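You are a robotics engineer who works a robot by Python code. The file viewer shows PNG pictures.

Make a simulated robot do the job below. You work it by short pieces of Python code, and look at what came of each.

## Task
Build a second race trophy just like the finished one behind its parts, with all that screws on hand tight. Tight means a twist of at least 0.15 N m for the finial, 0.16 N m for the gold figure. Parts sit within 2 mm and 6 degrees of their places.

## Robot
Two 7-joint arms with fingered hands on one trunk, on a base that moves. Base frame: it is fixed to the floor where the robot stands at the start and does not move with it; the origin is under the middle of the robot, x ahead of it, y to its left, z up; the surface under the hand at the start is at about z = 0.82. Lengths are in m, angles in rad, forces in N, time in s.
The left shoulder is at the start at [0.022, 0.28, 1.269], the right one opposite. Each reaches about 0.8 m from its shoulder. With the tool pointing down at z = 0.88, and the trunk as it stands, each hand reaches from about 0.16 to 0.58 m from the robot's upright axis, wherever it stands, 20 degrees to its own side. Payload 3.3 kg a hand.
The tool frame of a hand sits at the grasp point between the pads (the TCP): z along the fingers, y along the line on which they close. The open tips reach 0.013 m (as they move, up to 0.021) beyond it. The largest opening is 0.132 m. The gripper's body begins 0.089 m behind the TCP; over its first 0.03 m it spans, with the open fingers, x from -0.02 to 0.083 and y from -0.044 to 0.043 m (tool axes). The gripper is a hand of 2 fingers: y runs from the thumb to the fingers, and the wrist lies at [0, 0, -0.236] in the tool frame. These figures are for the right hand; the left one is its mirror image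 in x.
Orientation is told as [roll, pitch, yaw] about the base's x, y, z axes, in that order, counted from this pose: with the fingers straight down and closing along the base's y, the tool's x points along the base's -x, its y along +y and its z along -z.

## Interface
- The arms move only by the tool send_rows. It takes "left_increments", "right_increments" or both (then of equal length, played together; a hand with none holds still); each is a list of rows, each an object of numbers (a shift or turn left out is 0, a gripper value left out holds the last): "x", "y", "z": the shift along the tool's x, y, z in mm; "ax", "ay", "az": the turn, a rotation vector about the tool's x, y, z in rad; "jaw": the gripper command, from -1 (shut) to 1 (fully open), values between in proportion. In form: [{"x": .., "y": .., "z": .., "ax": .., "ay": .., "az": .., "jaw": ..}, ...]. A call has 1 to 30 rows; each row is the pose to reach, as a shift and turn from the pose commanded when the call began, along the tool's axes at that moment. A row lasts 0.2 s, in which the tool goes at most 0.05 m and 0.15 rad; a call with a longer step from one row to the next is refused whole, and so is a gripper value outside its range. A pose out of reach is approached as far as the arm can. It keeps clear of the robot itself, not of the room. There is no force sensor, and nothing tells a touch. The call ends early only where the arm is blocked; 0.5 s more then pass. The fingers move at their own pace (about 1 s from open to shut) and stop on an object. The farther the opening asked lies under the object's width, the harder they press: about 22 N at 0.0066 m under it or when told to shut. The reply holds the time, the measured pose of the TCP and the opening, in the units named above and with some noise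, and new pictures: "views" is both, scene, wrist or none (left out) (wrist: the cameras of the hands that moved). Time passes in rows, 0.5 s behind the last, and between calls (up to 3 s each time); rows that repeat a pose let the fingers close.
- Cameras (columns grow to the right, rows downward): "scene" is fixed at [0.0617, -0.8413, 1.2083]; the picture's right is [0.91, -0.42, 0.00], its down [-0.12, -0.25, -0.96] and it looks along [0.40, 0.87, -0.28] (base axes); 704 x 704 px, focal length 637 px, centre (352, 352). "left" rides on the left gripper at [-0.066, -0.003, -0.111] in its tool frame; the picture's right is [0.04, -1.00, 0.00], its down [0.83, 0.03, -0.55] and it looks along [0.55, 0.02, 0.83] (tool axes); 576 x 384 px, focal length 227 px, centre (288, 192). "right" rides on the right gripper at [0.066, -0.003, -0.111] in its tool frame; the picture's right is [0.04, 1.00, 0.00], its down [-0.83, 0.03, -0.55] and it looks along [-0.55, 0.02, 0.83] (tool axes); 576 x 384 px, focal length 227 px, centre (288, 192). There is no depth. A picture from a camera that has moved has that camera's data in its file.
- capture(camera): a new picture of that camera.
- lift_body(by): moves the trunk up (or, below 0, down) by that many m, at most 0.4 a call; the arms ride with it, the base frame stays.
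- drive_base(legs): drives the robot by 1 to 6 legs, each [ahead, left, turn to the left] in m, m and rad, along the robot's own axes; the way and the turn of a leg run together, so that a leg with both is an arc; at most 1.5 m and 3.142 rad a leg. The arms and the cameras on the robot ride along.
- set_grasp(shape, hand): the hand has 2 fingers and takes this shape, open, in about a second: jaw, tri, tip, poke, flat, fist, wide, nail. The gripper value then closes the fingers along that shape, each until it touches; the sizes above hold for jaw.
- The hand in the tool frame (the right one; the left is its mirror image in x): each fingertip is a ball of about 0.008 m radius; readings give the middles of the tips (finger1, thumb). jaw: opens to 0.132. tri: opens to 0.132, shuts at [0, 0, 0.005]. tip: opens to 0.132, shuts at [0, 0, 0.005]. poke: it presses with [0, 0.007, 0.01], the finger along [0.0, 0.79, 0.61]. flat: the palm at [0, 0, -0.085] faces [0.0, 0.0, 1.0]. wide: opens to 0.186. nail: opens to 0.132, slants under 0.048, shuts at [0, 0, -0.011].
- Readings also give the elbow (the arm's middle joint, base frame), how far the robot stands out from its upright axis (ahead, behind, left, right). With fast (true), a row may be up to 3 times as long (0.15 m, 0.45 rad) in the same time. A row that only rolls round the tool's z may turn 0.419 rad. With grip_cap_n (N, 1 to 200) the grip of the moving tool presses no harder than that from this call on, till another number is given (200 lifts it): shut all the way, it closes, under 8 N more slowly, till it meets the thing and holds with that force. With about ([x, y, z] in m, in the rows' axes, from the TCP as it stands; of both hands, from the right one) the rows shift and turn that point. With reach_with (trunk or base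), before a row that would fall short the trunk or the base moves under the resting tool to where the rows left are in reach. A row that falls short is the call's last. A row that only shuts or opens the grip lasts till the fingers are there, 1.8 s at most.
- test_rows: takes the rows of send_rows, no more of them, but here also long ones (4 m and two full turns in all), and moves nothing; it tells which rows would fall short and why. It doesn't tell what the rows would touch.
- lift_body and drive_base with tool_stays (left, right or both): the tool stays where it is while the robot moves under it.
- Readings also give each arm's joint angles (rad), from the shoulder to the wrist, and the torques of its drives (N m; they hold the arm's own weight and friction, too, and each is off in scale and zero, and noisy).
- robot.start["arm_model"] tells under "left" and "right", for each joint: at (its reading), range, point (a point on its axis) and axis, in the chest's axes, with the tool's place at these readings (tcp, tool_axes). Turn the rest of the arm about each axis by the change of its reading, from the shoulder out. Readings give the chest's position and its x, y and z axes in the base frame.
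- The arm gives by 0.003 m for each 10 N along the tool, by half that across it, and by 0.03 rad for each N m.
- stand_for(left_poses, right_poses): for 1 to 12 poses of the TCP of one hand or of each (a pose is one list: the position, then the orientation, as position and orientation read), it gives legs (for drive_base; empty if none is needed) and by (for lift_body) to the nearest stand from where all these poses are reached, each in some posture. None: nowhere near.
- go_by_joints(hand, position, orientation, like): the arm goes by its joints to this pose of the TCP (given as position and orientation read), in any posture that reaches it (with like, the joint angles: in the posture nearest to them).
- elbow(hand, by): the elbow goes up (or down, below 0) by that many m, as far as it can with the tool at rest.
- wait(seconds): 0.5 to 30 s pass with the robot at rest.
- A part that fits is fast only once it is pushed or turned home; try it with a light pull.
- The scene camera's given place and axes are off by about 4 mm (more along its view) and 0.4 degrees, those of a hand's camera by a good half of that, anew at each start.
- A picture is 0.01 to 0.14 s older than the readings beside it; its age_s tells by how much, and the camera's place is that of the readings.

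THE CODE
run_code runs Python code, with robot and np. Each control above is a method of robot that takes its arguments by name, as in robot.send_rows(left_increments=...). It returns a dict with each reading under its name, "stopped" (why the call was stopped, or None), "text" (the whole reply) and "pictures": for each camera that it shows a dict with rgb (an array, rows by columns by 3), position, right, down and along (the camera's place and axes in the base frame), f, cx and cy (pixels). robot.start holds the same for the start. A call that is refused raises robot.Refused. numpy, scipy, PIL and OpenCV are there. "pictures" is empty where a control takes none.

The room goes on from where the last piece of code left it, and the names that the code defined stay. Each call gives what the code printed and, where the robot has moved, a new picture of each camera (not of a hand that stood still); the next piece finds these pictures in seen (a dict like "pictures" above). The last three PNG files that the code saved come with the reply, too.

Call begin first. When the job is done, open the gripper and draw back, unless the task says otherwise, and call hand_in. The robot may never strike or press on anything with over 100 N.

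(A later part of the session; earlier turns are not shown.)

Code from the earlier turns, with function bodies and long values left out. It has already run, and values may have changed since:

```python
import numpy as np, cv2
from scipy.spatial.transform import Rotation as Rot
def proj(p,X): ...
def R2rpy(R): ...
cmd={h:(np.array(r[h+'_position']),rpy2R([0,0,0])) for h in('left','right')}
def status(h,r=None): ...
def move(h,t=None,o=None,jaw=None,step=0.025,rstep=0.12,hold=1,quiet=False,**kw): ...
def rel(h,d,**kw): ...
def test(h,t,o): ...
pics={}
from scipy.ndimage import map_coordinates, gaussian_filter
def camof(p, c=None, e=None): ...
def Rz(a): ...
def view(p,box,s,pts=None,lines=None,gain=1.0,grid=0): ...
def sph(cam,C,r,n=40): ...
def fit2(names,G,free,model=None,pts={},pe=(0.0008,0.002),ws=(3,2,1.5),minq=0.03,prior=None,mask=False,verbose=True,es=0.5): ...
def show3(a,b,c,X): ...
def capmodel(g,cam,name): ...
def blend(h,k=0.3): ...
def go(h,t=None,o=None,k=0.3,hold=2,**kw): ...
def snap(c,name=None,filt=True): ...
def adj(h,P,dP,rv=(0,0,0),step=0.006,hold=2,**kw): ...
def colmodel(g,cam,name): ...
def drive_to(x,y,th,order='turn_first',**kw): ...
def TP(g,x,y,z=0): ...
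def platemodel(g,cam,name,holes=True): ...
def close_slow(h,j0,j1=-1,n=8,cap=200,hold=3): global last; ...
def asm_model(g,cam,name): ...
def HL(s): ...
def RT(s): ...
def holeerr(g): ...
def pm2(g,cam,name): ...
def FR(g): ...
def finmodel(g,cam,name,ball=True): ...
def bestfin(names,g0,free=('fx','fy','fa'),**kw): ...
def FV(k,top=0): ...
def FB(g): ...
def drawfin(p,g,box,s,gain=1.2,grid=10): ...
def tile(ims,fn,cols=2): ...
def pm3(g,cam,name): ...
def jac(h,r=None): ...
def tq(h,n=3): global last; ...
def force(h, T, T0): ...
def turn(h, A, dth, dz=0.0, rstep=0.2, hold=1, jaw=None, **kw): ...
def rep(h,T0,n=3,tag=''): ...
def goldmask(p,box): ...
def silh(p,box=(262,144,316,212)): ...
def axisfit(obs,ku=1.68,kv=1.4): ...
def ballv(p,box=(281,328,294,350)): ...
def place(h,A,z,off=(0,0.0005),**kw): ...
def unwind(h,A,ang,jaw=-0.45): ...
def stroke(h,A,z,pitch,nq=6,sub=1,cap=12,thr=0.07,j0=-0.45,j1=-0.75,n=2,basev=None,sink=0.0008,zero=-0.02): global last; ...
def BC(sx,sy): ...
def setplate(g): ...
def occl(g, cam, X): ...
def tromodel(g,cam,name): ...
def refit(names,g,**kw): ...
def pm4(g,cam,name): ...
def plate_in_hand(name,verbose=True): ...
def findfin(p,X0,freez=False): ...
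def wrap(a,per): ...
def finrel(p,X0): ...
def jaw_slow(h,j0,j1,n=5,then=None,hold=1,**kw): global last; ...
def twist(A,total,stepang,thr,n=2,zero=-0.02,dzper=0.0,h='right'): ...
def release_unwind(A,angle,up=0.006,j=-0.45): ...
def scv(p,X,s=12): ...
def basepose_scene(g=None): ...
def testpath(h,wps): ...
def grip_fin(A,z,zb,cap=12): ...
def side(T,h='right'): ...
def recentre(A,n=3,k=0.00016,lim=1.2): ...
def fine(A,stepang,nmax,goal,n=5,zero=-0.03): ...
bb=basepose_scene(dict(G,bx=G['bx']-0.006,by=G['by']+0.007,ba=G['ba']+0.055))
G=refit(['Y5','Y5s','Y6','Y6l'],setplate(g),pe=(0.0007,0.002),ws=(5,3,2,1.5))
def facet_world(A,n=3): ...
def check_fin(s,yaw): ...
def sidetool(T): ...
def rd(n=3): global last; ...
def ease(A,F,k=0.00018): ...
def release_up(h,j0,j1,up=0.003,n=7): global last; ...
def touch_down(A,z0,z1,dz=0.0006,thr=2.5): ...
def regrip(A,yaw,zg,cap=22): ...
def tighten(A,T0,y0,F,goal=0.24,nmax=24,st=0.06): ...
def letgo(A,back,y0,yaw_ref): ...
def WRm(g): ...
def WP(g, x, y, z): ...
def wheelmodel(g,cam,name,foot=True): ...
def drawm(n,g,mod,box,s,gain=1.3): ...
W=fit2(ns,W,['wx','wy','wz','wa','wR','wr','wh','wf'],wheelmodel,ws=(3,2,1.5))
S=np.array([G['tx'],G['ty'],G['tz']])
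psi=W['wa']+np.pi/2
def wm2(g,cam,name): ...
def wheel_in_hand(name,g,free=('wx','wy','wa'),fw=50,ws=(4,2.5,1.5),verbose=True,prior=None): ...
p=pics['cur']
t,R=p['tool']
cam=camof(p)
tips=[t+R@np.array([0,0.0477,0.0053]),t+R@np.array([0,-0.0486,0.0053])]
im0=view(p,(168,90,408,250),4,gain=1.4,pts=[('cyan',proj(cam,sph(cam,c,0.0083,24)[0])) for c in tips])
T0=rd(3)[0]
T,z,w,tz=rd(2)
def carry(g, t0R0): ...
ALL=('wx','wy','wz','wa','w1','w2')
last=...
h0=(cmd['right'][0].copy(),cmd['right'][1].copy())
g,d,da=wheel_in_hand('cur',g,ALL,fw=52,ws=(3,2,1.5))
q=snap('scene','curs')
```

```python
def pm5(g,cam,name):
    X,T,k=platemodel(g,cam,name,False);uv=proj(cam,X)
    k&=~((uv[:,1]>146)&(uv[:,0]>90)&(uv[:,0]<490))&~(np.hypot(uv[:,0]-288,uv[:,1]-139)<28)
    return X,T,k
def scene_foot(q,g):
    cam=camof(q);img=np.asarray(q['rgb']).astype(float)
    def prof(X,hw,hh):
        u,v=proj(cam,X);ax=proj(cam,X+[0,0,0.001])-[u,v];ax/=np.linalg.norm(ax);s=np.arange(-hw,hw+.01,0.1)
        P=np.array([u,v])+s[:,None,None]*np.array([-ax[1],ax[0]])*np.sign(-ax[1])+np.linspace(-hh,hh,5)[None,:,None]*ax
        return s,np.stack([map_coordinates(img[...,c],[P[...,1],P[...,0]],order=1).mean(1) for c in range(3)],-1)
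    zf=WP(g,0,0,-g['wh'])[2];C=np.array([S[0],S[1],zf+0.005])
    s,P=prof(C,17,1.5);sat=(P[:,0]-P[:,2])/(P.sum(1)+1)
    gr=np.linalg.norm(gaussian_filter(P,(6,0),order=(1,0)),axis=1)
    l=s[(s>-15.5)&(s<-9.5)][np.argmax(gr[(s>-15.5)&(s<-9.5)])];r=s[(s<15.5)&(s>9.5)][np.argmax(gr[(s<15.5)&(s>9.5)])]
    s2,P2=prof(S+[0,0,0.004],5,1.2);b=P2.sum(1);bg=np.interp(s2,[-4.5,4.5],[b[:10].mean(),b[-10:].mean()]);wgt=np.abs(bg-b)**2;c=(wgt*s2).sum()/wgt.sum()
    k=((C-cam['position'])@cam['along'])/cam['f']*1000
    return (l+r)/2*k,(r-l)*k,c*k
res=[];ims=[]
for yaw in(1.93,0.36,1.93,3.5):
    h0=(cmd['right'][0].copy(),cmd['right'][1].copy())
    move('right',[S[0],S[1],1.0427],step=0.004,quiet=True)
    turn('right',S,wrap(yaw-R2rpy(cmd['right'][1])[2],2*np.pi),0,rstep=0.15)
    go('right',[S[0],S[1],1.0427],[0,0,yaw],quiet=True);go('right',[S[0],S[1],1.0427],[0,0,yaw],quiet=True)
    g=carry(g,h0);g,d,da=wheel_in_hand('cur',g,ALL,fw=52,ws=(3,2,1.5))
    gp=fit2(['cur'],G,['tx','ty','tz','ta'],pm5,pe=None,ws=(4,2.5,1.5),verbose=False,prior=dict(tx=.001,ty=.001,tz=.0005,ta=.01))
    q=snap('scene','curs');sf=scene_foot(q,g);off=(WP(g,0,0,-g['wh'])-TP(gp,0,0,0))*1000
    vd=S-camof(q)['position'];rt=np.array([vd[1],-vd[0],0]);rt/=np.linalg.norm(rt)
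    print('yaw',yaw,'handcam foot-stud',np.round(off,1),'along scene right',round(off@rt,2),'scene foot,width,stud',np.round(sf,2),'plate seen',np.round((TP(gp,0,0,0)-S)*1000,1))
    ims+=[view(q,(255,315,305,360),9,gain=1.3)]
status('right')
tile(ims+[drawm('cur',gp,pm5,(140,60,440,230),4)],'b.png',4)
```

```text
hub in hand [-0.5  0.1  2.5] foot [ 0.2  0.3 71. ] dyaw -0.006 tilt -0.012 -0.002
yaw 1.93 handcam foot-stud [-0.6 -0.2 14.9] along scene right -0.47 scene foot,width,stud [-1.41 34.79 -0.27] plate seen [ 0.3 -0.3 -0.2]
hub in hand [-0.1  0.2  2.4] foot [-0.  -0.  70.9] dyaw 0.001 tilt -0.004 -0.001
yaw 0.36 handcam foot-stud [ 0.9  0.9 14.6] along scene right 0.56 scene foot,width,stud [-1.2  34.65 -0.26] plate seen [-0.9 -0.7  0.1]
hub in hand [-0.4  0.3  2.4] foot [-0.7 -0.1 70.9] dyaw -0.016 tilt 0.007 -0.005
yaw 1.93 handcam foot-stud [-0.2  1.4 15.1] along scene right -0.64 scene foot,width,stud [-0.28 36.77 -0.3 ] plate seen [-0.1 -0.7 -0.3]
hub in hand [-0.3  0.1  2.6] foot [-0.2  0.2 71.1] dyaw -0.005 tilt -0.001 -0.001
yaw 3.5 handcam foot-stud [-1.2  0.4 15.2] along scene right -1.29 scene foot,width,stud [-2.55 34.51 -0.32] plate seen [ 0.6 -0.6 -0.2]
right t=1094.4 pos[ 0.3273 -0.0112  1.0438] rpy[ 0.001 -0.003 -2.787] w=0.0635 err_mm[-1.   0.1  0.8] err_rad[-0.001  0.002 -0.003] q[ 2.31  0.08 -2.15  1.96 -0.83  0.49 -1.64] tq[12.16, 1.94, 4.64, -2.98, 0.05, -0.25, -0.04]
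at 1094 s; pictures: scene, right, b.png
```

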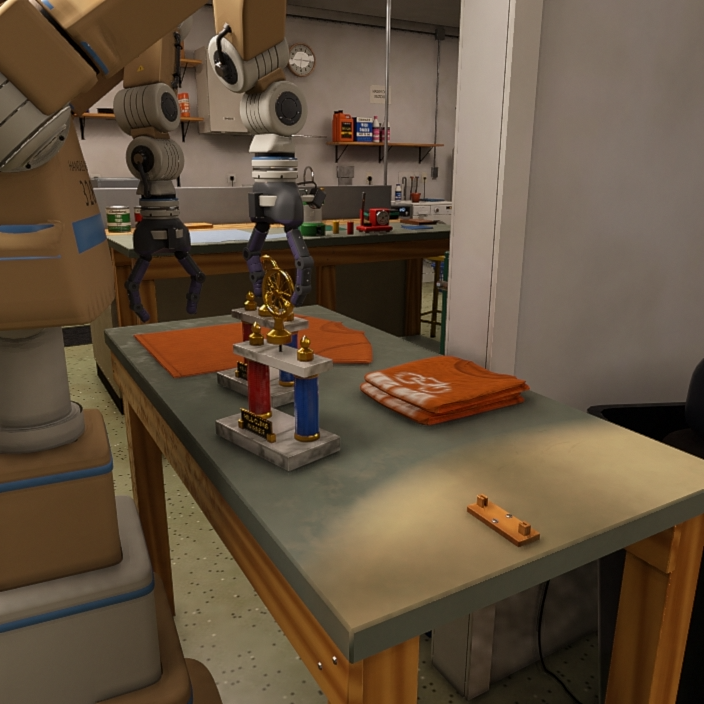

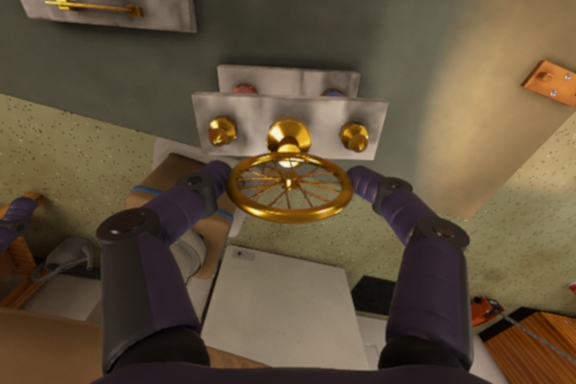

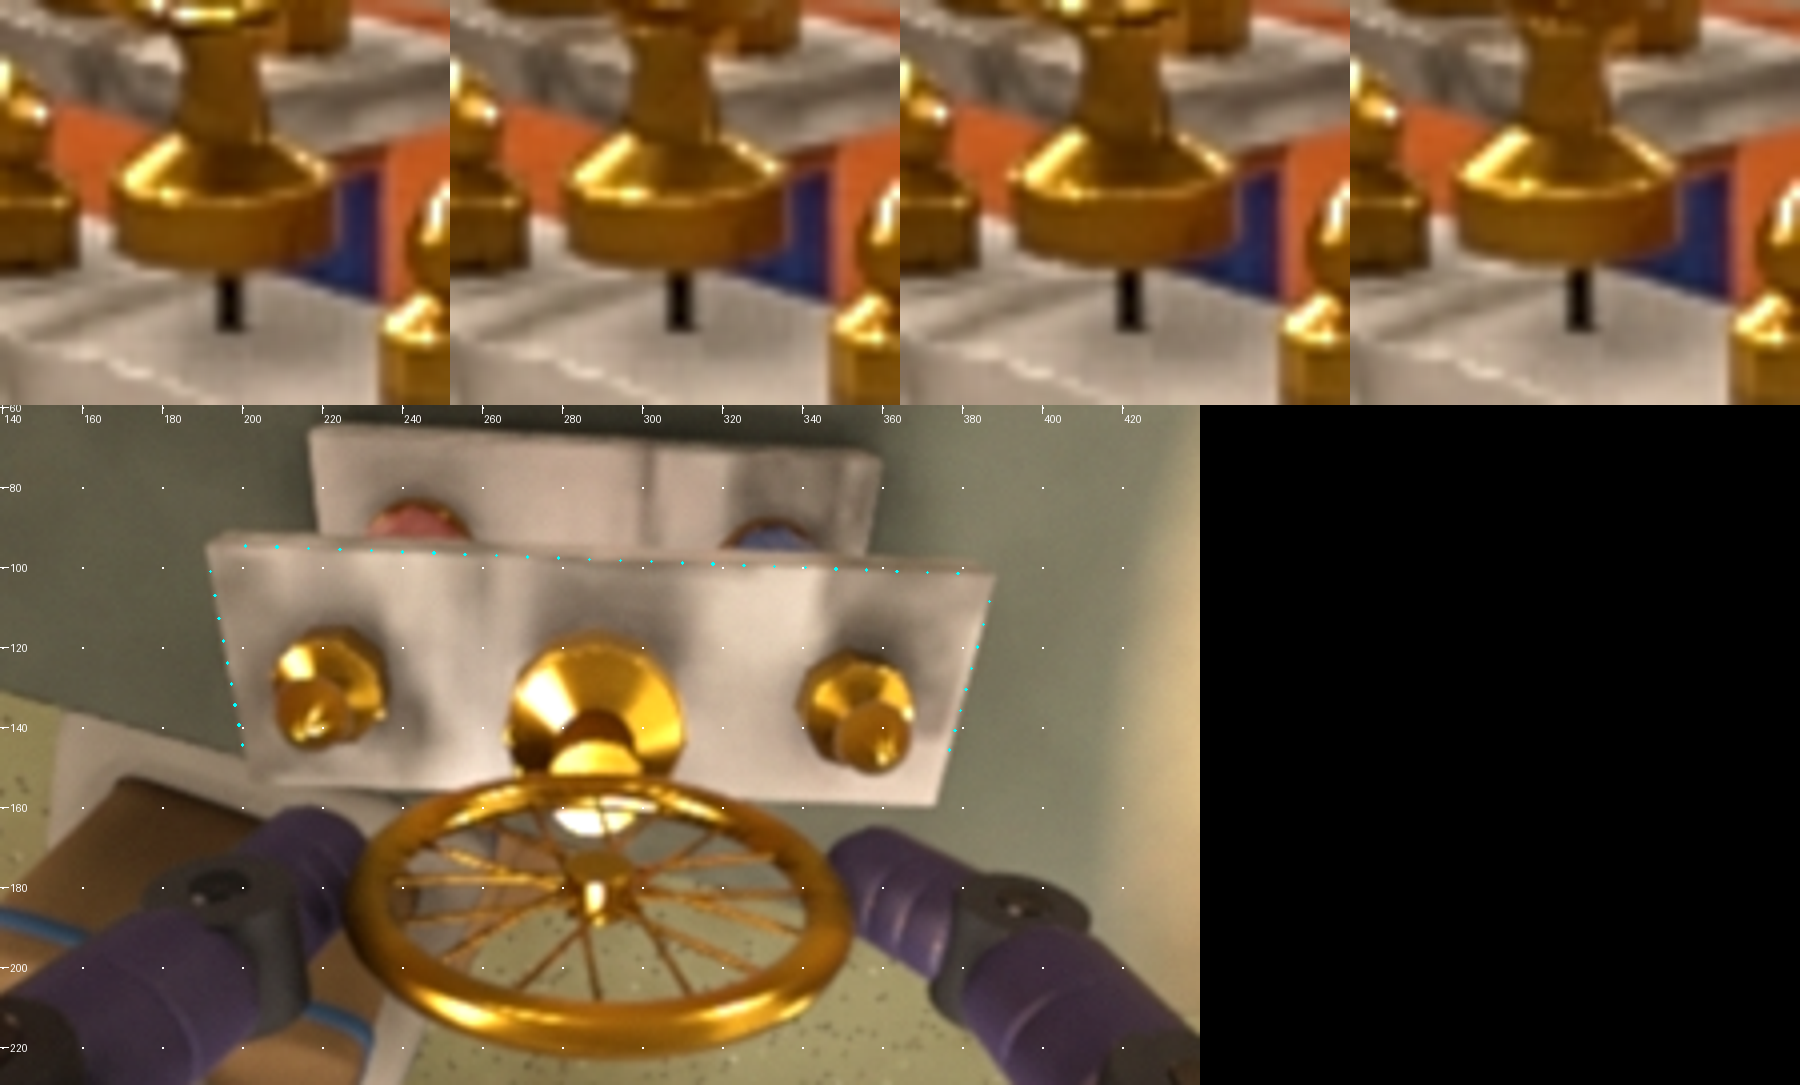

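```python
def footcheck(g,show=True):
    g,d,da=wheel_in_hand('cur',g,ALL,fw=52,ws=(3,2,1.5),verbose=show)
    gp=fit2(['cur'],G,['tx','ty','tz','ta'],pm5,pe=None,ws=(4,2.5,1.5),verbose=False,prior=dict(tx=.001,ty=.001,tz=.0005,ta=.01))
    q=snap('scene','curs');sf=scene_foot(q,g);off=(WP(g,0,0,-g['wh'])-TP(gp,0,0,0))*1000
    print('handcam foot-stud',np.round(off,1),'along scene right',round(off@rt,2),'scene foot,width,stud',np.round(sf,2),'plate seen',np.round((TP(gp,0,0,0)-S)*1000,1))
    return g,off
hp=lambda:(cmd['right'][0].copy(),cmd['right'][1].copy())
h0=hp();rel('right',rt*0.0016+[0,0,-0.002],quiet=True);g=carry(g,h0)
g,off=footcheck(g);g,off=footcheck(g)
T0=rd(4)[0];print(cmd['right'][0],np.round(T0,2))
view(pics['curs'],(255,315,305,360),12,gain=1.3).save('b.png')
```

```text
hub in hand [-0.5  0.2  2.9] foot [-0.3  0.2 71.4] dyaw -0.004 tilt 0.001 -0.002
handcam foot-stud [ 0.7  0.1 12.8] along scene right 0.65 scene foot,width,stud [ 0.28 35.66 -0.27] plate seen [ 0.1 -0.8 -0.2]
hub in hand [-0.5  0.2  2.9] foot [-0.3  0.2 71.4] dyaw -0.003 tilt 0.001 -0.002
handcam foot-stud [ 0.7  0.1 12.8] along scene right 0.64 scene foot,width,stud [ 0.35 35.8  -0.26] plate seen [ 0.1 -0.8 -0.2]
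[ 0.3298 -0.0118  1.041 ] [12.13  2.38  4.66 -3.02  0.02 -0.22 -0.04]
at 1097 s; pictures: scene, b.png
```

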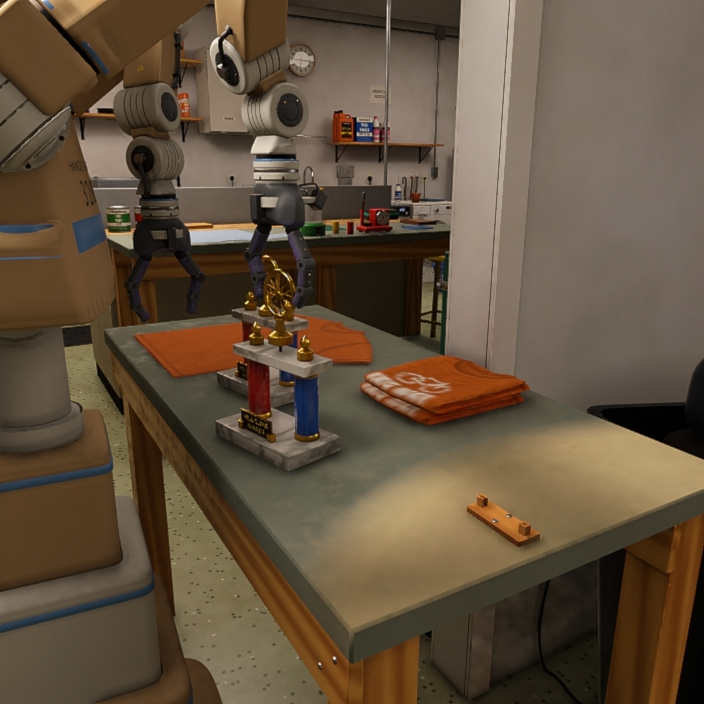

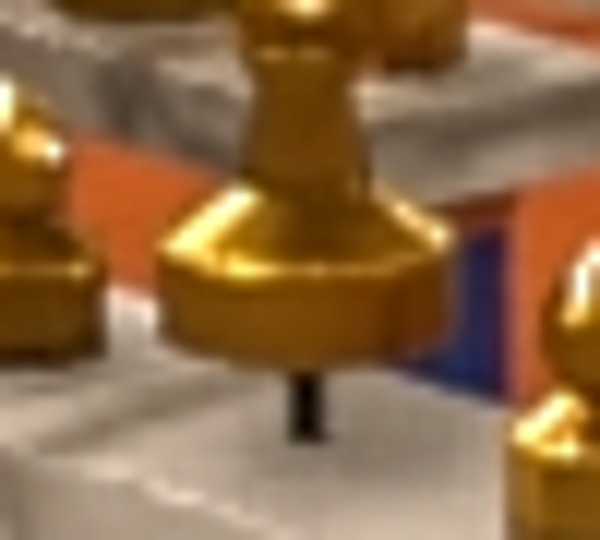

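```python
h0=hp();rel('right',-rt*0.0004+[0,0,-0.001],quiet=True);T0=rd(3)[0]
for i in range(12):
    rel('right',[0,0,-0.001],quiet=True)
    T,z,w,tz=rd(2);F,tw=force('right',T,T0);print(round(cmd['right'][0][2],4),'gap',round(z-0.0714-0.957,4),F,tw,round(w,4))
    if F[2]>2 or np.linalg.norm(F[:2])>2: break
g=carry(g,h0);g,off=footcheck(g)
tile([view(pics['curs'],(255,315,305,360),12,gain=1.3),drawm('cur',g,wm2,(168,90,408,250),4)],'b.png',2)
```

```text
1.039 gap 0.0108 [ 0.1  0.  -0.2] -0.005 0.0635
1.038 gap 0.0109 [ 0.1 -0.  -0. ] -0.01 0.0635
1.037 gap 0.009 [ 0.1 -0.  -0.1] 0.0 0.0635
1.036 gap 0.0081 [ 0.2 -0.  -0.2] -0.01 0.0635
1.035 gap 0.0081 [ 0.1 -0.  -0.5] 0.0 0.0635
1.034 gap 0.0052 [ 0.1  0.  -0.4] 0.0 0.0635
1.033 gap 0.0032 [-1.8 -1.3 -1.1] 0.01 0.0634
hub in hand [-0.5  0.1  2.6] foot [ 0.   0.4 71.1] dyaw -0.002 tilt -0.002 -0.008
handcam foot-stud [ 0.5 -0.2  4.5] along scene right 0.52 scene foot,width,stud [ 0.14 35.75  0.56] plate seen [ 0.3 -0.6  0.4]
at 1110 s; pictures: scene, right, b.png
```

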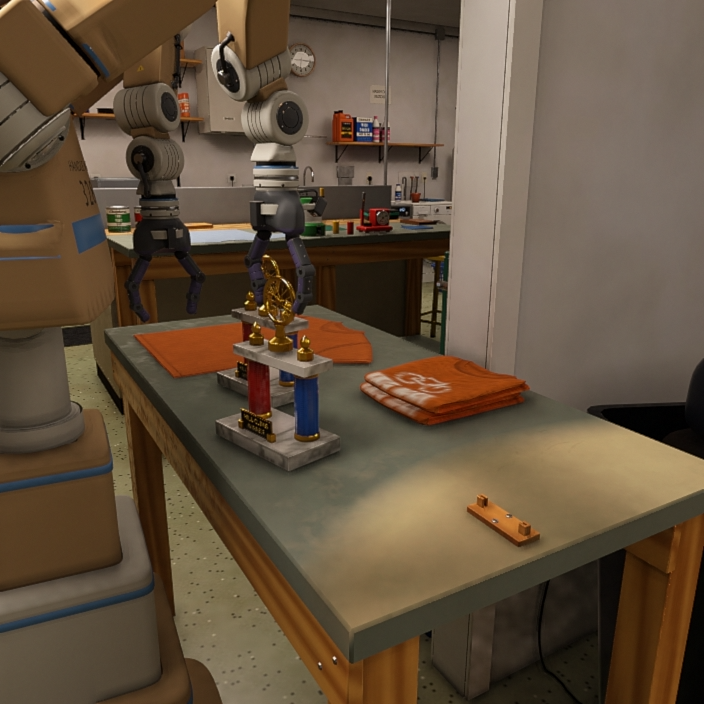

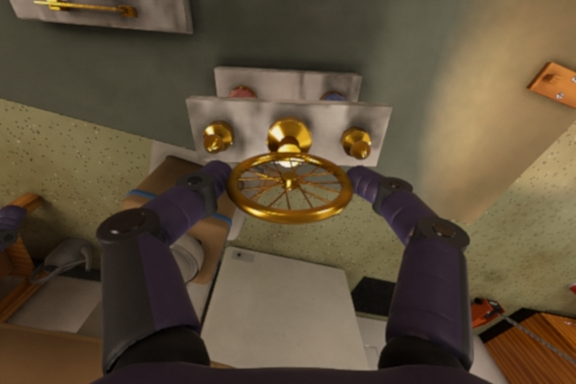

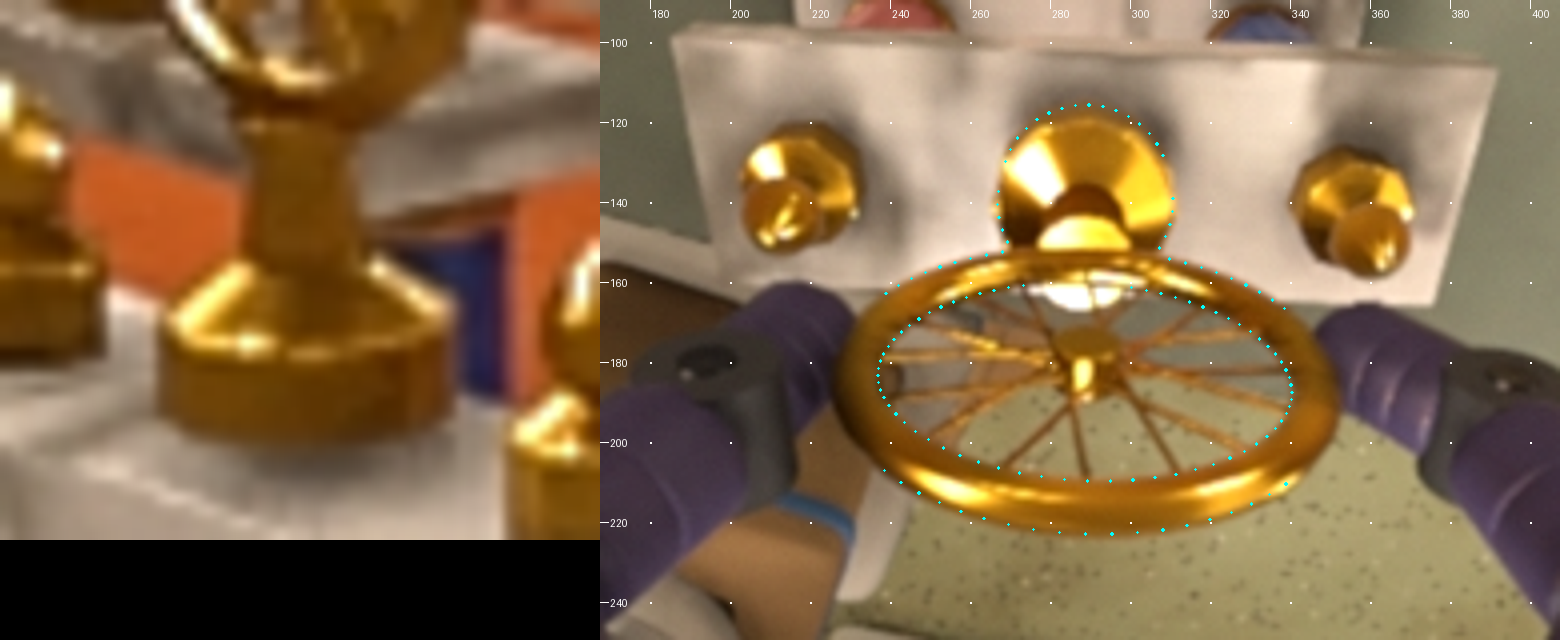

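```python
h0=hp()
A=np.array([cmd['right'][0][0],cmd['right'][0][1],0])
A=ease(A,F,0.0002);T,z,w,tz=rd(2);F,tw=force('right',T,T0);print(F,tw,z)
for i in range(6):
    if np.linalg.norm(F[:2])>1.2: A=ease(A,F,0.0002)
    rel('right',[0,0,-0.0006],quiet=True)
    T,z,w,tz=rd(2);F,tw=force('right',T,T0);print(np.round(cmd['right'][0],4),'gap',round(z-0.0714-0.957,4),F,tw,round(w,4))
    if F[2]>1.5 or np.linalg.norm(F[:2])>3: break
g=carry(g,h0);g,off=footcheck(g)
```

```text
[-1.6 -1.6 -1.1] -0.01 1.0316
[ 0.3287 -0.0122  1.0324] gap 0.0046 [-0.3  0.6 -2.4] 0.01 0.0634
[ 0.3287 -0.0122  1.0318] gap 0.0043 [-1.  -0.7  0.1] 0.0 0.0636
[ 0.3285 -0.0124  1.0312] gap 0.0043 [-1.  -0.8  0.4] 0.0 0.0636
[ 0.3283 -0.0125  1.0306] gap 0.0042 [1.1 0.8 2.5] 0.0 0.0632
hub in hand [-0.1 -0.6  1.8] foot [ 0.3 -0.3 70.3] dyaw -0.003 tilt -0.003 -0.007
handcam foot-stud [0.2 0.  4.1] along scene right 0.2 scene foot,width,stud [ 0.21 36.19  2.98] plate seen [-0.4 -0.9 -0.7]
at 1119 s; pictures: scene
```

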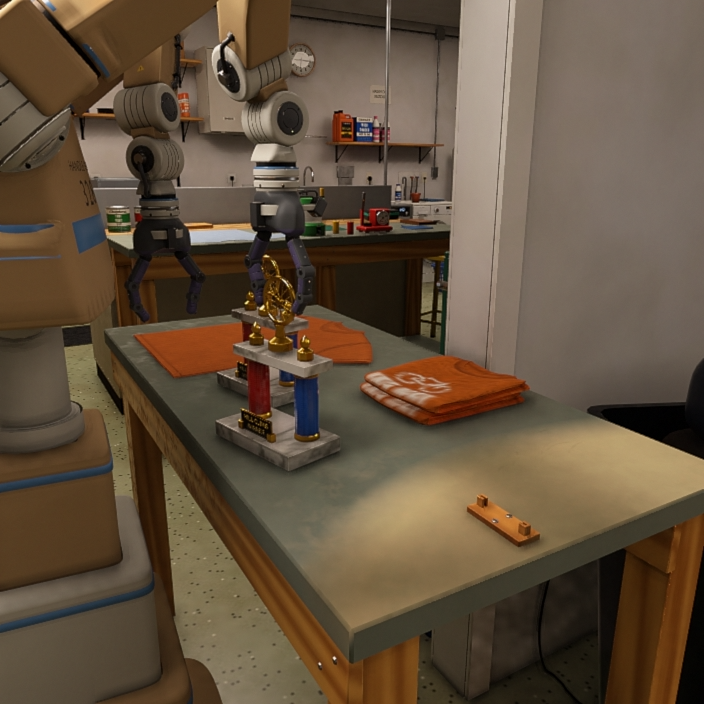

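```python
A=np.array([0.3285,-0.0123,0]);figtot=0.0
def figturn(A,total,st,thr=0.10,pitch=0.001,n=2,Fz=1.0):
    global figtot
    done=0;out=[];stop=False
    while done<total-1e-6:
        s=min(st,total-done);turn('right',A,-s,-pitch*s/2/np.pi,rstep=0.14);done+=s;figtot+=s
        T,z,w,tz=rd(n);F,_=force('right',T,T0);tw=T[6]+0.035
        out.append(f"{figtot:.2f}: tw {tw:.3f} F {F} z {z:.4f} w {w:.4f}")
        if tw>thr or np.linalg.norm(F[:2])>4.5 or abs(F[2])>8 or not 0.058<w<0.068: stop=True;break
        if np.linalg.norm(F[:2])>1.8: A=ease(A,F,0.00016)
    print('\n'.join(out));return A,stop
h0=hp()
A,stop=figturn(A,np.pi,np.pi/8)
g=carry(g,h0);g,off=footcheck(g);status('right')
tile([view(pics['curs'],(235,275,325,360),8,gain=1.3),drawm('cur',g,wm2,(168,90,408,250),4)],'b.png',2)
```

```text
0.39: tw 0.010 F [-0.6 -1.2  1.5] z 1.0326 w 0.0633
0.79: tw 0.030 F [-0.8 -0.7  2.7] z 1.0322 w 0.0633
1.18: tw 0.015 F [-1.6 -0.9 -0.1] z 1.0300 w 0.0633
1.57: tw 0.030 F [-1.6 -1.3  1.3] z 1.0296 w 0.0632
1.96: tw 0.035 F [-1.9  2.5 -1.1] z 1.0297 w 0.0633
2.36: tw 0.005 F [ 0.8  2.4 -2.3] z 1.0315 w 0.0631
2.75: tw 0.010 F [ 0.1  2.  -3.5] z 1.0302 w 0.0631
3.14: tw 0.020 F [ 0.6  1.9 -1.3] z 1.0303 w 0.0630
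hub in hand [-0.5  0.2  1.1] foot [ 0.1  0.3 69.6] dyaw 0.003 tilt 0.0 0.008
handcam foot-stud [-0.  -0.2  3.7] along scene right 0.0 scene foot,width,stud [ 0.21 35.91  2.39] plate seen [-0.7  0.8 -0.2]
right t=1137.4 pos[ 0.3289 -0.013   1.0305] rpy[-0.003 -0.004  0.363] w=0.0631 err_mm[ 0.8 -2.   0.4] err_rad[-0.002 -0.004  0.006] q[ 2.05  0.16 -1.87  1.93 -1.2   0.35  1.4 ] tq[12.03, 0.11, 5.57, -1.77, -0.3, 0.29, 0.01]
at 1137 s; pictures: scene, right, b.png
```

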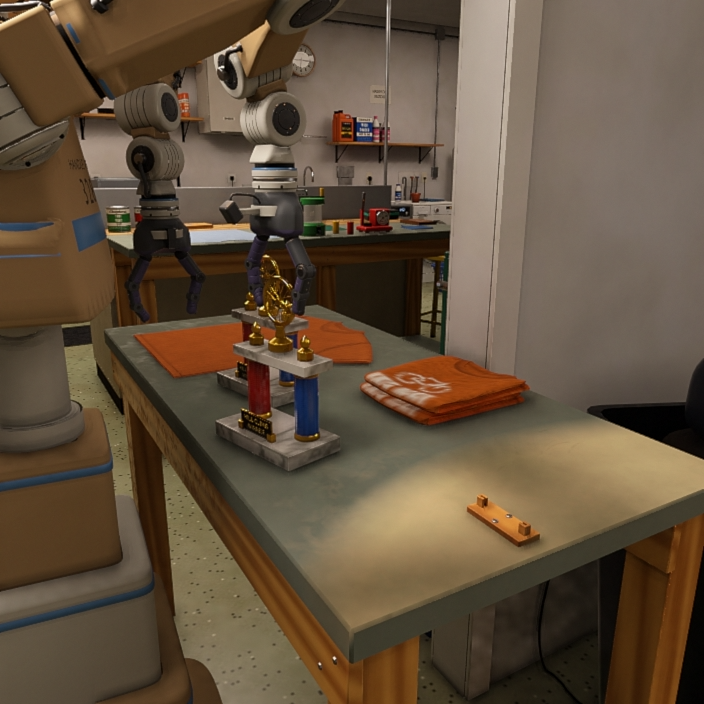

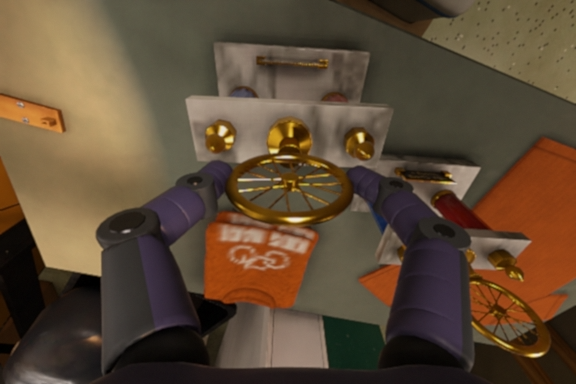

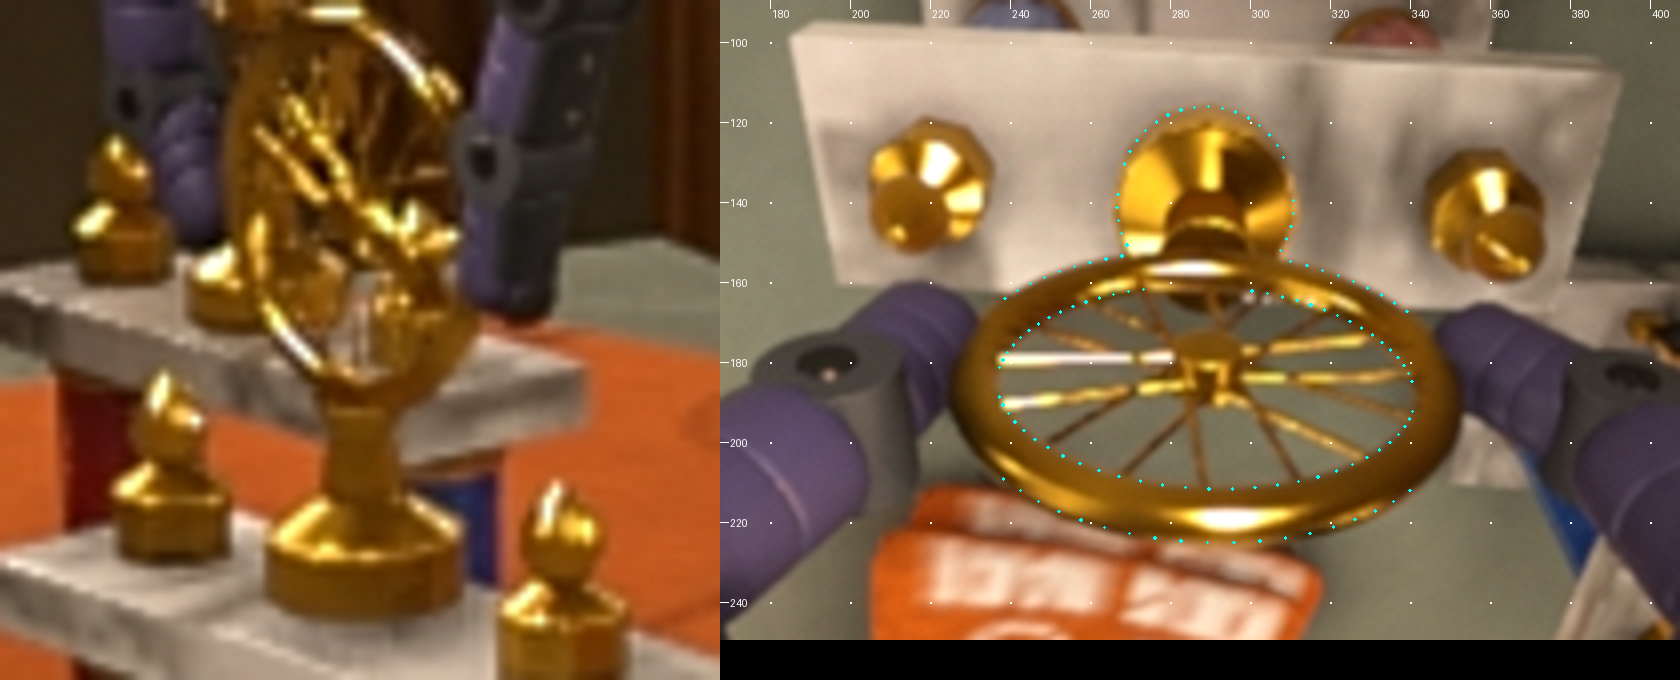

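```python
Ta=rd(3)[0]
rel('right',[0,0,0.0015],quiet=True);T,z,w,tz=rd(3);print('pull',force('right',T,Ta),force('right',T,T0))
g1=carry(g,hp());g1,off=footcheck(g1)
rel('right',[0,0,-0.0015],quiet=True);T,z,w,tz=rd(2);print('back',force('right',T,T0))
```

```text
pull (array([-1.5,  1.3, -2.8]), -0.007) (array([ 1.9,  2.4, -6.2]), 0.01)
hub in hand [-0.5  0.2  1.5] foot [ 0.1  0.5 70. ] dyaw 0.004 tilt 0.001 0.008
handcam foot-stud [0.9 0.5 4.2] along scene right 0.76 scene foot,width,stud [ 0.07 35.89  1.36] plate seen [-1.7  0.3  0.4]
back (array([ 1.3,  2.5, -1.7]), 0.015)
at 1142 s; pictures: scene
```

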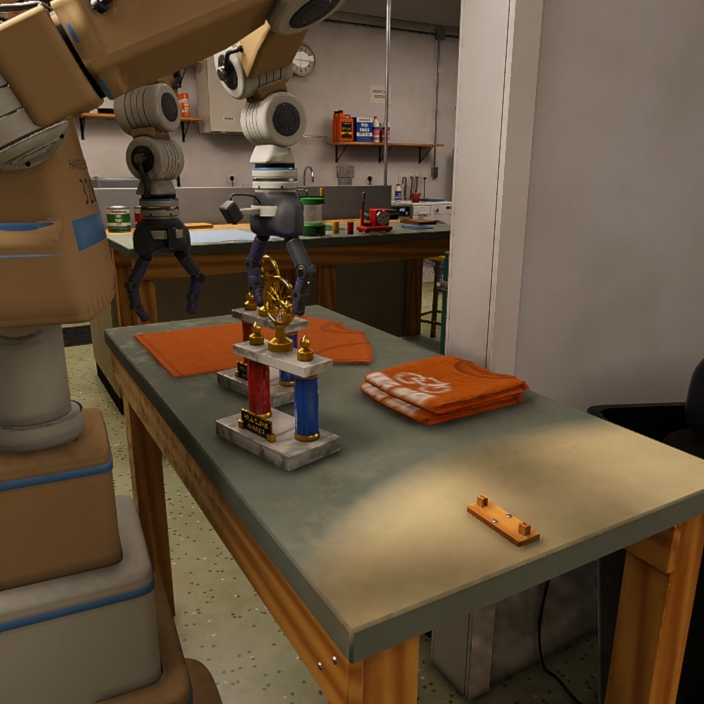

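```python
def figopen():
    jaw_slow('right',-0.12,0.12,4,hold=0);jaw_slow('right',0.12,0.38,3,hold=2)
def wheel_world(g,n=2):
    v=[]
    for i in range(n):
        g=dict(g,w1=0,w2=0);g,d,da=wheel_in_hand('cur',g,('wx','wy','wz','wa'),fw=68,ws=(4,2.5,1.5),verbose=False);v.append(np.r_[d,da])
    v=np.mean(v,0);return g,v[:3],v[3]
figopen();print(last['right_gripper_width'])
g,d,da=wheel_world(g);print('open',np.round(d*1000,1),round(da,3),g['wx'],g['wy'],g['wz'],g['wa'])
assert abs(d[0])<0.003 and abs(d[1])<0.003
go('right',[0.3287,-0.0116,g['wz']+0.0045],quiet=True)
turn('right',np.array([0.3287,-0.0116,0]),np.pi,0,rstep=0.3);blend('right')
g,d,da=wheel_world(g);print('unwound',np.round(d*1000,1),round(da,3),g['wx'],g['wy'],g['wz'],g['wa']);status('right')
q=snap('scene','curs');print(basepose_scene()-bb)
tile([view(pics['curs'],(235,255,325,360),7,gain=1.3),drawm('cur',g,wm2,(168,90,408,250),4)],'b.png',2)
```

```text
0.0875
open [-0.1  0.8 -0.9] 0.008 0.32788583407293637 -0.010173336507121161 1.0310843929380917 -1.2057651246527308
unwound [ 0.4 -0.4  4.8] 0.007 0.3289316895261125 -0.010988291779661466 1.0305613761620875 -1.204909027441509
right t=1149.3 pos[ 0.3293 -0.012   1.0352] rpy[-0.004 -0.007 -2.78 ] w=0.0876 err_mm[ 0.6 -0.4 -0.2] err_rad[0.001 0.004 0.002] q[ 2.3   0.06 -2.18  1.96 -0.81  0.48 -1.65] tq[11.49, 2.9, 4.75, -2.78, -0.05, -0.34, 0.0] 
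[ 0.0002 -0.0002 -0.0014]
at 1149 s; pictures: scene, right, b.png
```

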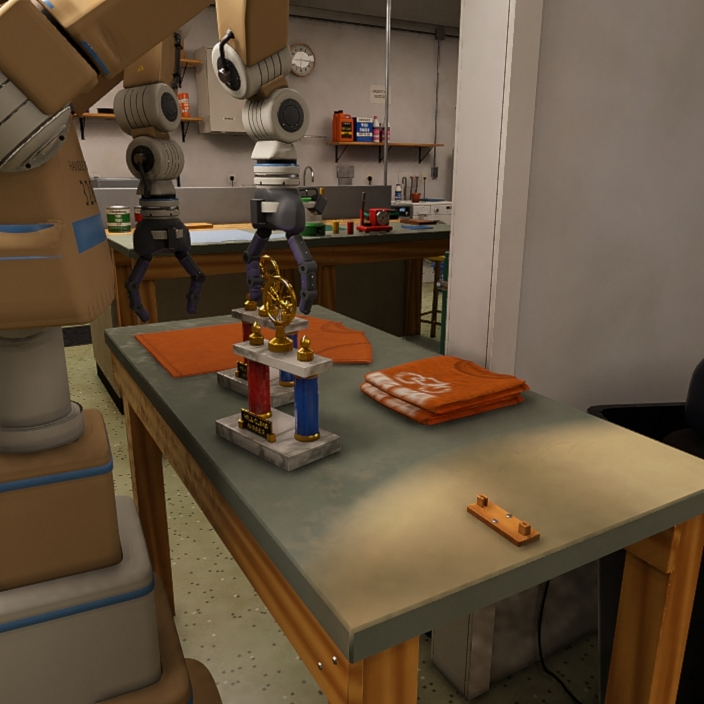

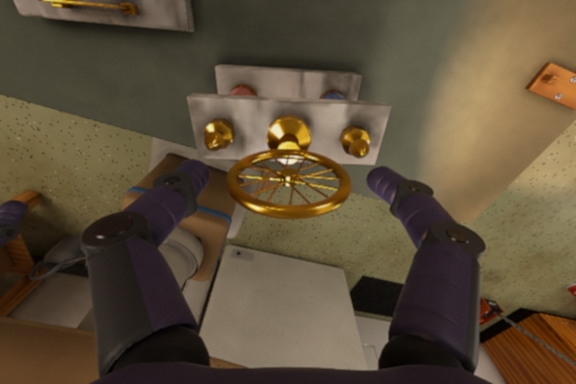

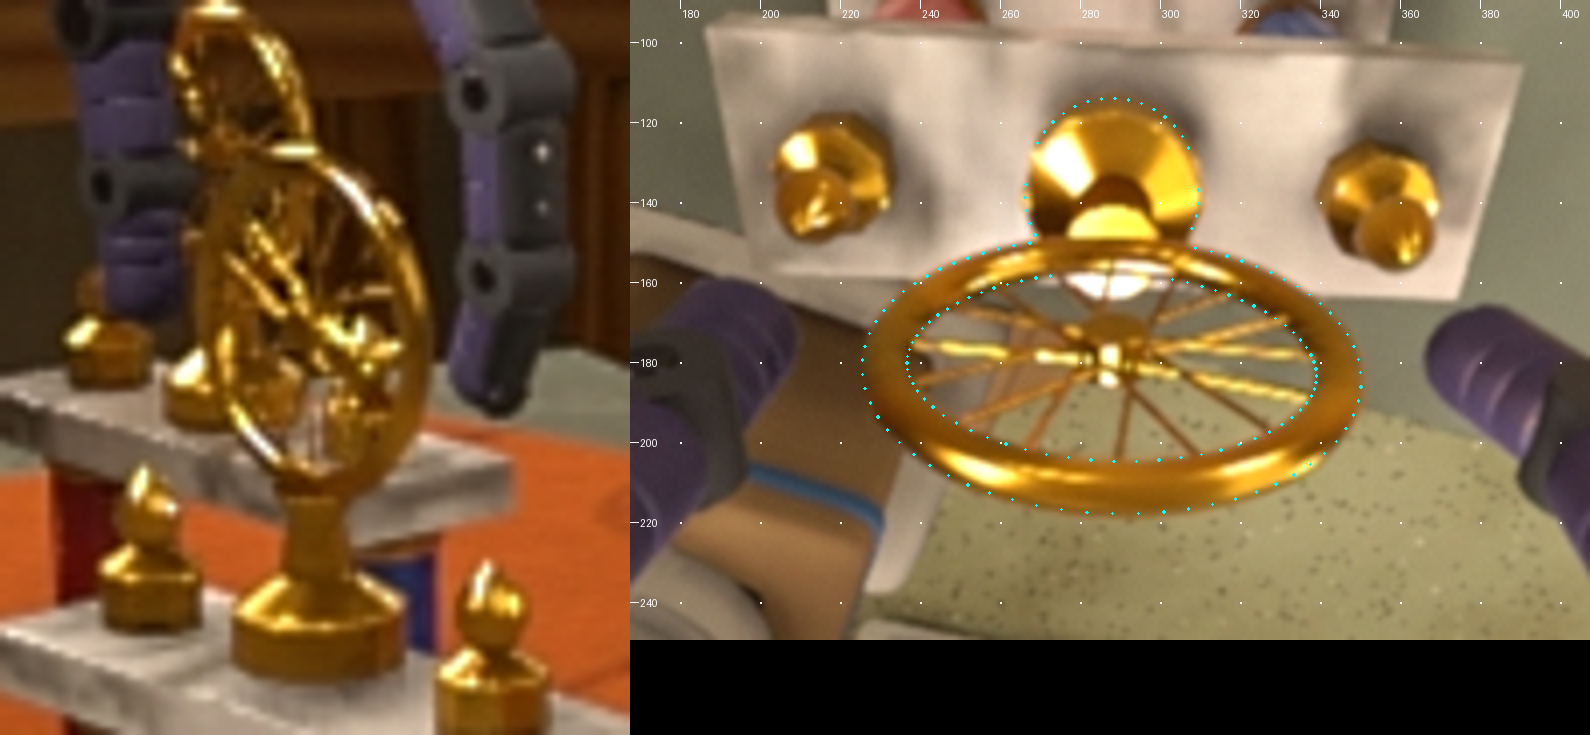

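```python
def figgrip(g,cap=12):
    global T0
    g,d,da=wheel_world(g)
    assert abs(d[0])<0.003 and abs(d[1])<0.003 and abs(da)<0.1 and abs(d[2]-0.0045)<0.003,(d,da)
    t,R=cmd['right'];move('right',t+R@((d-[0.0001,-0.0002,0.0045])*[0.8,0.8,0.6]),Rz(da)@R,step=0.002,quiet=True)
    T0=rd(2)[0]
    jaw_slow('right',0.38,0.14,3,hold=1,grip_cap_n=cap);jaw_slow('right',0.14,-0.16,7,hold=2)
    T,z,w,tz=rd(1);F,tw=force('right',T,T0);print('grip: in hand',np.round(d*1000,1),round(da,3),'w',w,'F',F)
    assert 0.060<w<0.068
    A=np.r_[(cmd['right'][0]+cmd['right'][1]@np.array([0,-0.0003,0]))[:2],0]
    return g,A,F
def figcycle(g,st=np.pi/6,thr=0.085):
    g,A,F=figgrip(g);h0=hp()
    if np.linalg.norm(F[:2])>1.8: A=ease(A,F,0.00016)
    f0=figtot;A,stop=figturn(A,np.pi,st,thr=thr,n=1);g=dict(g,wa=g['wa']-(figtot-f0))
    if stop: print('STOP');return g,A,True
    figopen();g,d,da=wheel_world(g,1);print('open',np.round(d*1000,1),round(da,3),'hub z',round(g['wz'],4))
    assert abs(d[0])<0.003 and abs(d[1])<0.003
    go('right',[0.3287,-0.0114,cmd['right'][0][2]],quiet=True)
    turn('right',np.array([0.3287,-0.0114,0]),np.pi,0,rstep=0.3);blend('right')
    print('base',np.round((basepose_scene()-bb)*1000,1));return g,A,False
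for k in range(3):
    g,A,stop=figcycle(g)
    if stop: break
snap('scene','curs');snap('right','cur')
tile([view(pics['curs'],(235,255,325,360),7,gain=1.3),view(pics['cur'],(168,90,408,250),4)],'b.png',2)
```

```text
grip: in hand [ 0.5 -0.4  4.8] 0.006 w 0.0652 F [-0.9 -0.4 -3.9]
3.67: tw 0.005 F [ 0.6  0.8 -4.4] z 1.0335 w 0.0653
4.19: tw 0.005 F [ 1.4 -2.  -4.8] z 1.0334 w 0.0653
4.71: tw -0.015 F [-1.3 -0.2 -5.7] z 1.0333 w 0.0653
5.24: tw 0.005 F [-1.6 -0.5 -6.1] z 1.0332 w 0.0652
5.76: tw 0.005 F [-0.6 -0.5 -7. ] z 1.0333 w 0.0645
6.28: tw 0.035 F [ 1.1  2.3 -8.2] z 1.0331 w 0.0645
STOP
at 1166 s; pictures: scene, right, b.png
```

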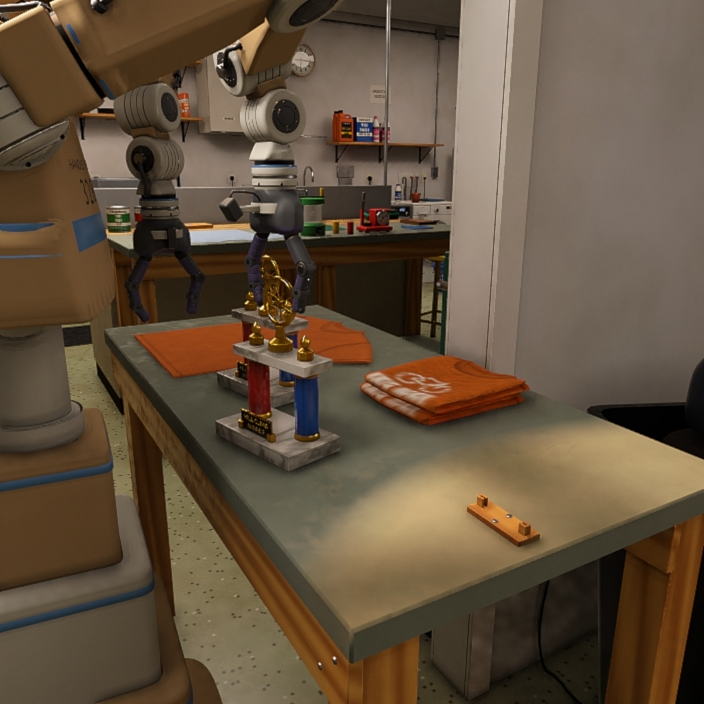

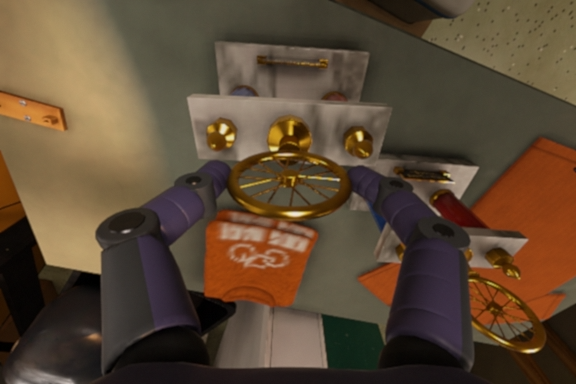

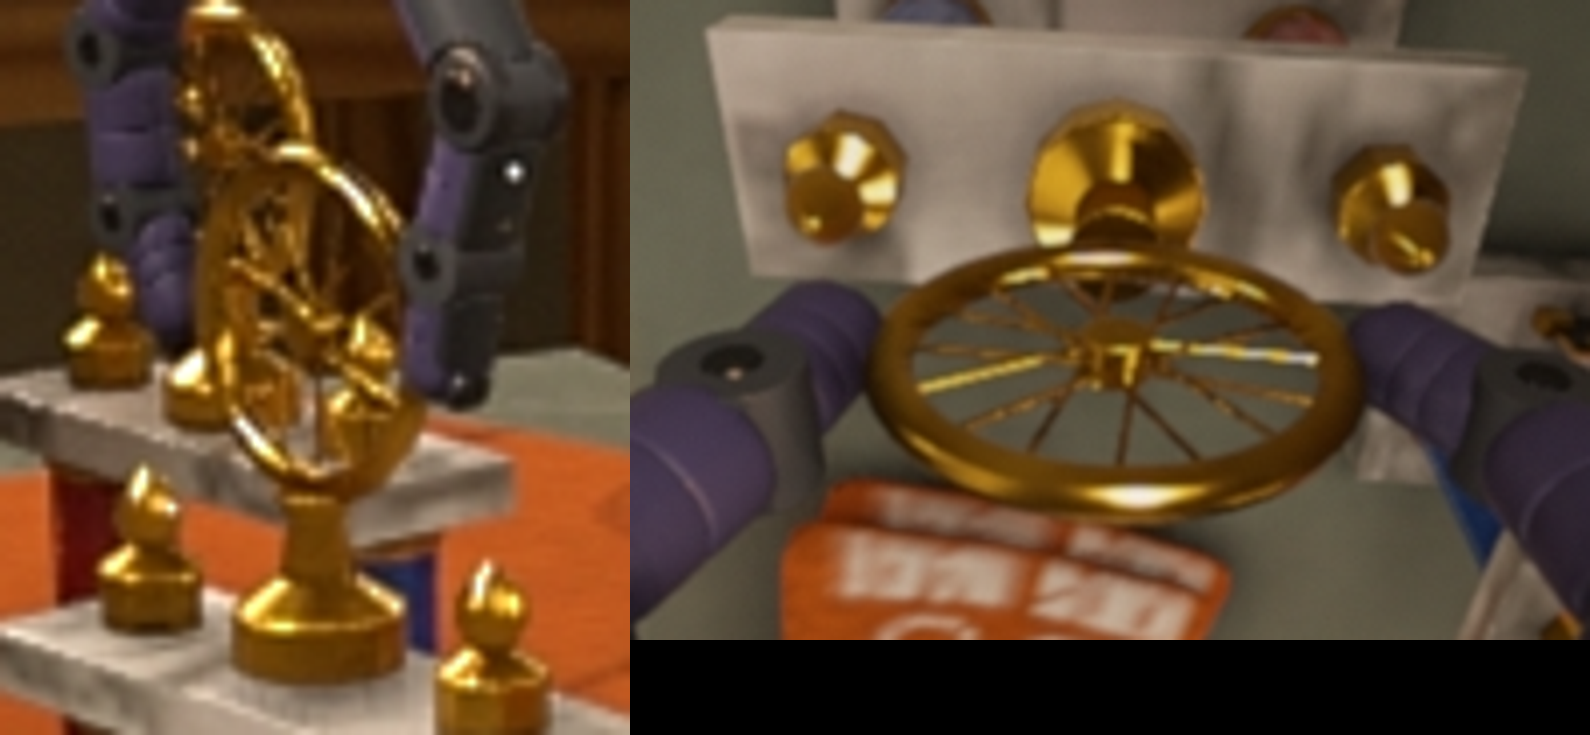

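```python
def figturn(A,total,st,thr=0.10,pitch=0.001,n=2):
    global figtot
    done=0;out=[];stop=False
    while done<total-1e-6:
        s=min(st,total-done);turn('right',A,-s,-pitch*s/2/np.pi,rstep=0.14);done+=s;figtot+=s
        T,z,w,tz=rd(n);F,_=force('right',T,T0);tw=T[6]+0.035
        if tw>thr: T,z,w,tz=rd(3);F,_=force('right',T,T0);tw=T[6]+0.035
        out.append(f"{figtot:.2f}: tw {tw:.3f} F {F} z {z:.4f} w {w:.4f}")
        if tw>thr or np.linalg.norm(F[:2])>4.5 or abs(F[2])>8 or not 0.058<w<0.068: stop=True;break
        if np.linalg.norm(F[:2])>1.8: A=ease(A,F,0.00016)
        if F[2]<-3 or F[2]>4: rel('right',[0,0,0.0006*np.sign(F[2])],hold=0,quiet=True)
    print('\n'.join(out));return A,stop
def figback(g):
    figopen();g,d,da=wheel_world(g,1);print('open',np.round(d*1000,1),round(da,3),'hub z',round(g['wz'],4))
    assert abs(d[0])<0.003 and abs(d[1])<0.003
    go('right',[0.3287,-0.0114,g['wz']+0.004],step=0.003,quiet=True)
    turn('right',np.array([0.3287,-0.0114,0]),np.pi,0,rstep=0.3);blend('right')
    print('base',np.round((basepose_scene()-bb)*1000,1));return g
def figcycle(g,st=np.pi/6,thr=0.07):
    g,A,F=figgrip(g)
    if F[2]<-1: rel('right',[0,0,max(-0.0018,F[2]*0.0004)],hold=0,quiet=True)
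    if np.linalg.norm(F[:2])>1.8: A=ease(A,F,0.00016)
    f0=figtot;A,stop=figturn(A,np.pi,st,thr=thr,n=1);g=dict(g,wa=g['wa']-(figtot-f0))
    if stop: print('STOP');return g,A,True
    return figback(g),A,False
rel('right',[0,0,-0.0015],quiet=True)
g=figback(g)
for k in range(3):
    g,A,stop=figcycle(g)
    if stop: break
snap('scene','curs');snap('right','cur')
tile([view(pics['curs'],(235,255,325,360),7,gain=1.3),view(pics['cur'],(168,90,408,250),4)],'b.png',2)
```

```text
open [-0.2  0.8  3.6] 0.005 hub z 1.0296
base [ 0.2 -0.2 -1.6]
grip: in hand [-0.1  0.9  3.5] 0.004 w 0.0644 F [ 0.1 -0.1 -2.2]
6.81: tw -0.005 F [ 2.6  1.  -3.8] z 1.0330 w 0.0643
7.33: tw -0.025 F [-1.2 -0.5 -4. ] z 1.0329 w 0.0645
7.85: tw 0.005 F [-1.9 -0.6 -0.9] z 1.0317 w 0.0642
8.38: tw -0.005 F [ 0.1  2.1 -2.3] z 1.0315 w 0.0642
8.90: tw -0.015 F [ 0.9  0.9 -3.1] z 1.0324 w 0.0640
9.42: tw 0.005 F [-0.6 -0.6 -3.6] z 1.0321 w 0.0640
open [0.9 0.3 1.4] 0.009 hub z 1.0287
base [ 0.2 -0.2 -1.8]
grip: in hand [0.2 1.3 4.2] 0.012 w 0.0652 F [ 0.2 -0.4 -1.7]
9.95: tw 0.015 F [ 0.3  2.4 -0.7] z 1.0333 w 0.0649
10.47: tw -0.025 F [-1.2 -0.5 -0.7] z 1.0326 w 0.0649
11.00: tw 0.035 F [ 2.6 -2.2 -1.4] z 1.0322 w 0.0648
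11.52: tw 0.015 F [ 0.4  2.2 -2.7] z 1.0321 w 0.0648
12.04: tw 0.032 F [ 0.6  2.4 -3.4] z 1.0313 w 0.0648
12.57: tw 0.005 F [ 2.5 -2.5 -4. ] z 1.0309 w 0.0643
open [1.  0.1 1.9] 0.006 hub z 1.0286
base [ 0.2 -0.2 -1.9]
grip: in hand [1.1 0.9 4.2] 0.009 w 0.065 F [-0.   0.2 -1.9]
13.09: tw 0.015 F [-0.3 -1.3  0.8] z 1.0332 w 0.0644
13.61: tw -0.005 F [-0.7 -1.6  0.5] z 1.0330 w 0.0644
14.14: tw -0.015 F [-0.7 -1.  -1.4] z 1.0329 w 0.0644
14.66: tw -0.015 F [-1.5 -1.1 -1.9] z 1.0327 w 0.0643
15.18: tw -0.015 F [-0.2 -1.2 -2.2] z 1.0325 w 0.0643
15.71: tw -0.015 F [ 0.  -1.3 -2.9] z 1.0323 w 0.0644
open [-0.4 -0.2  2.9] 0.007 hub z 1.0284
base [ 0.2 -0.1 -1.9]
at 1247 s; pictures: scene, right, b.png
```

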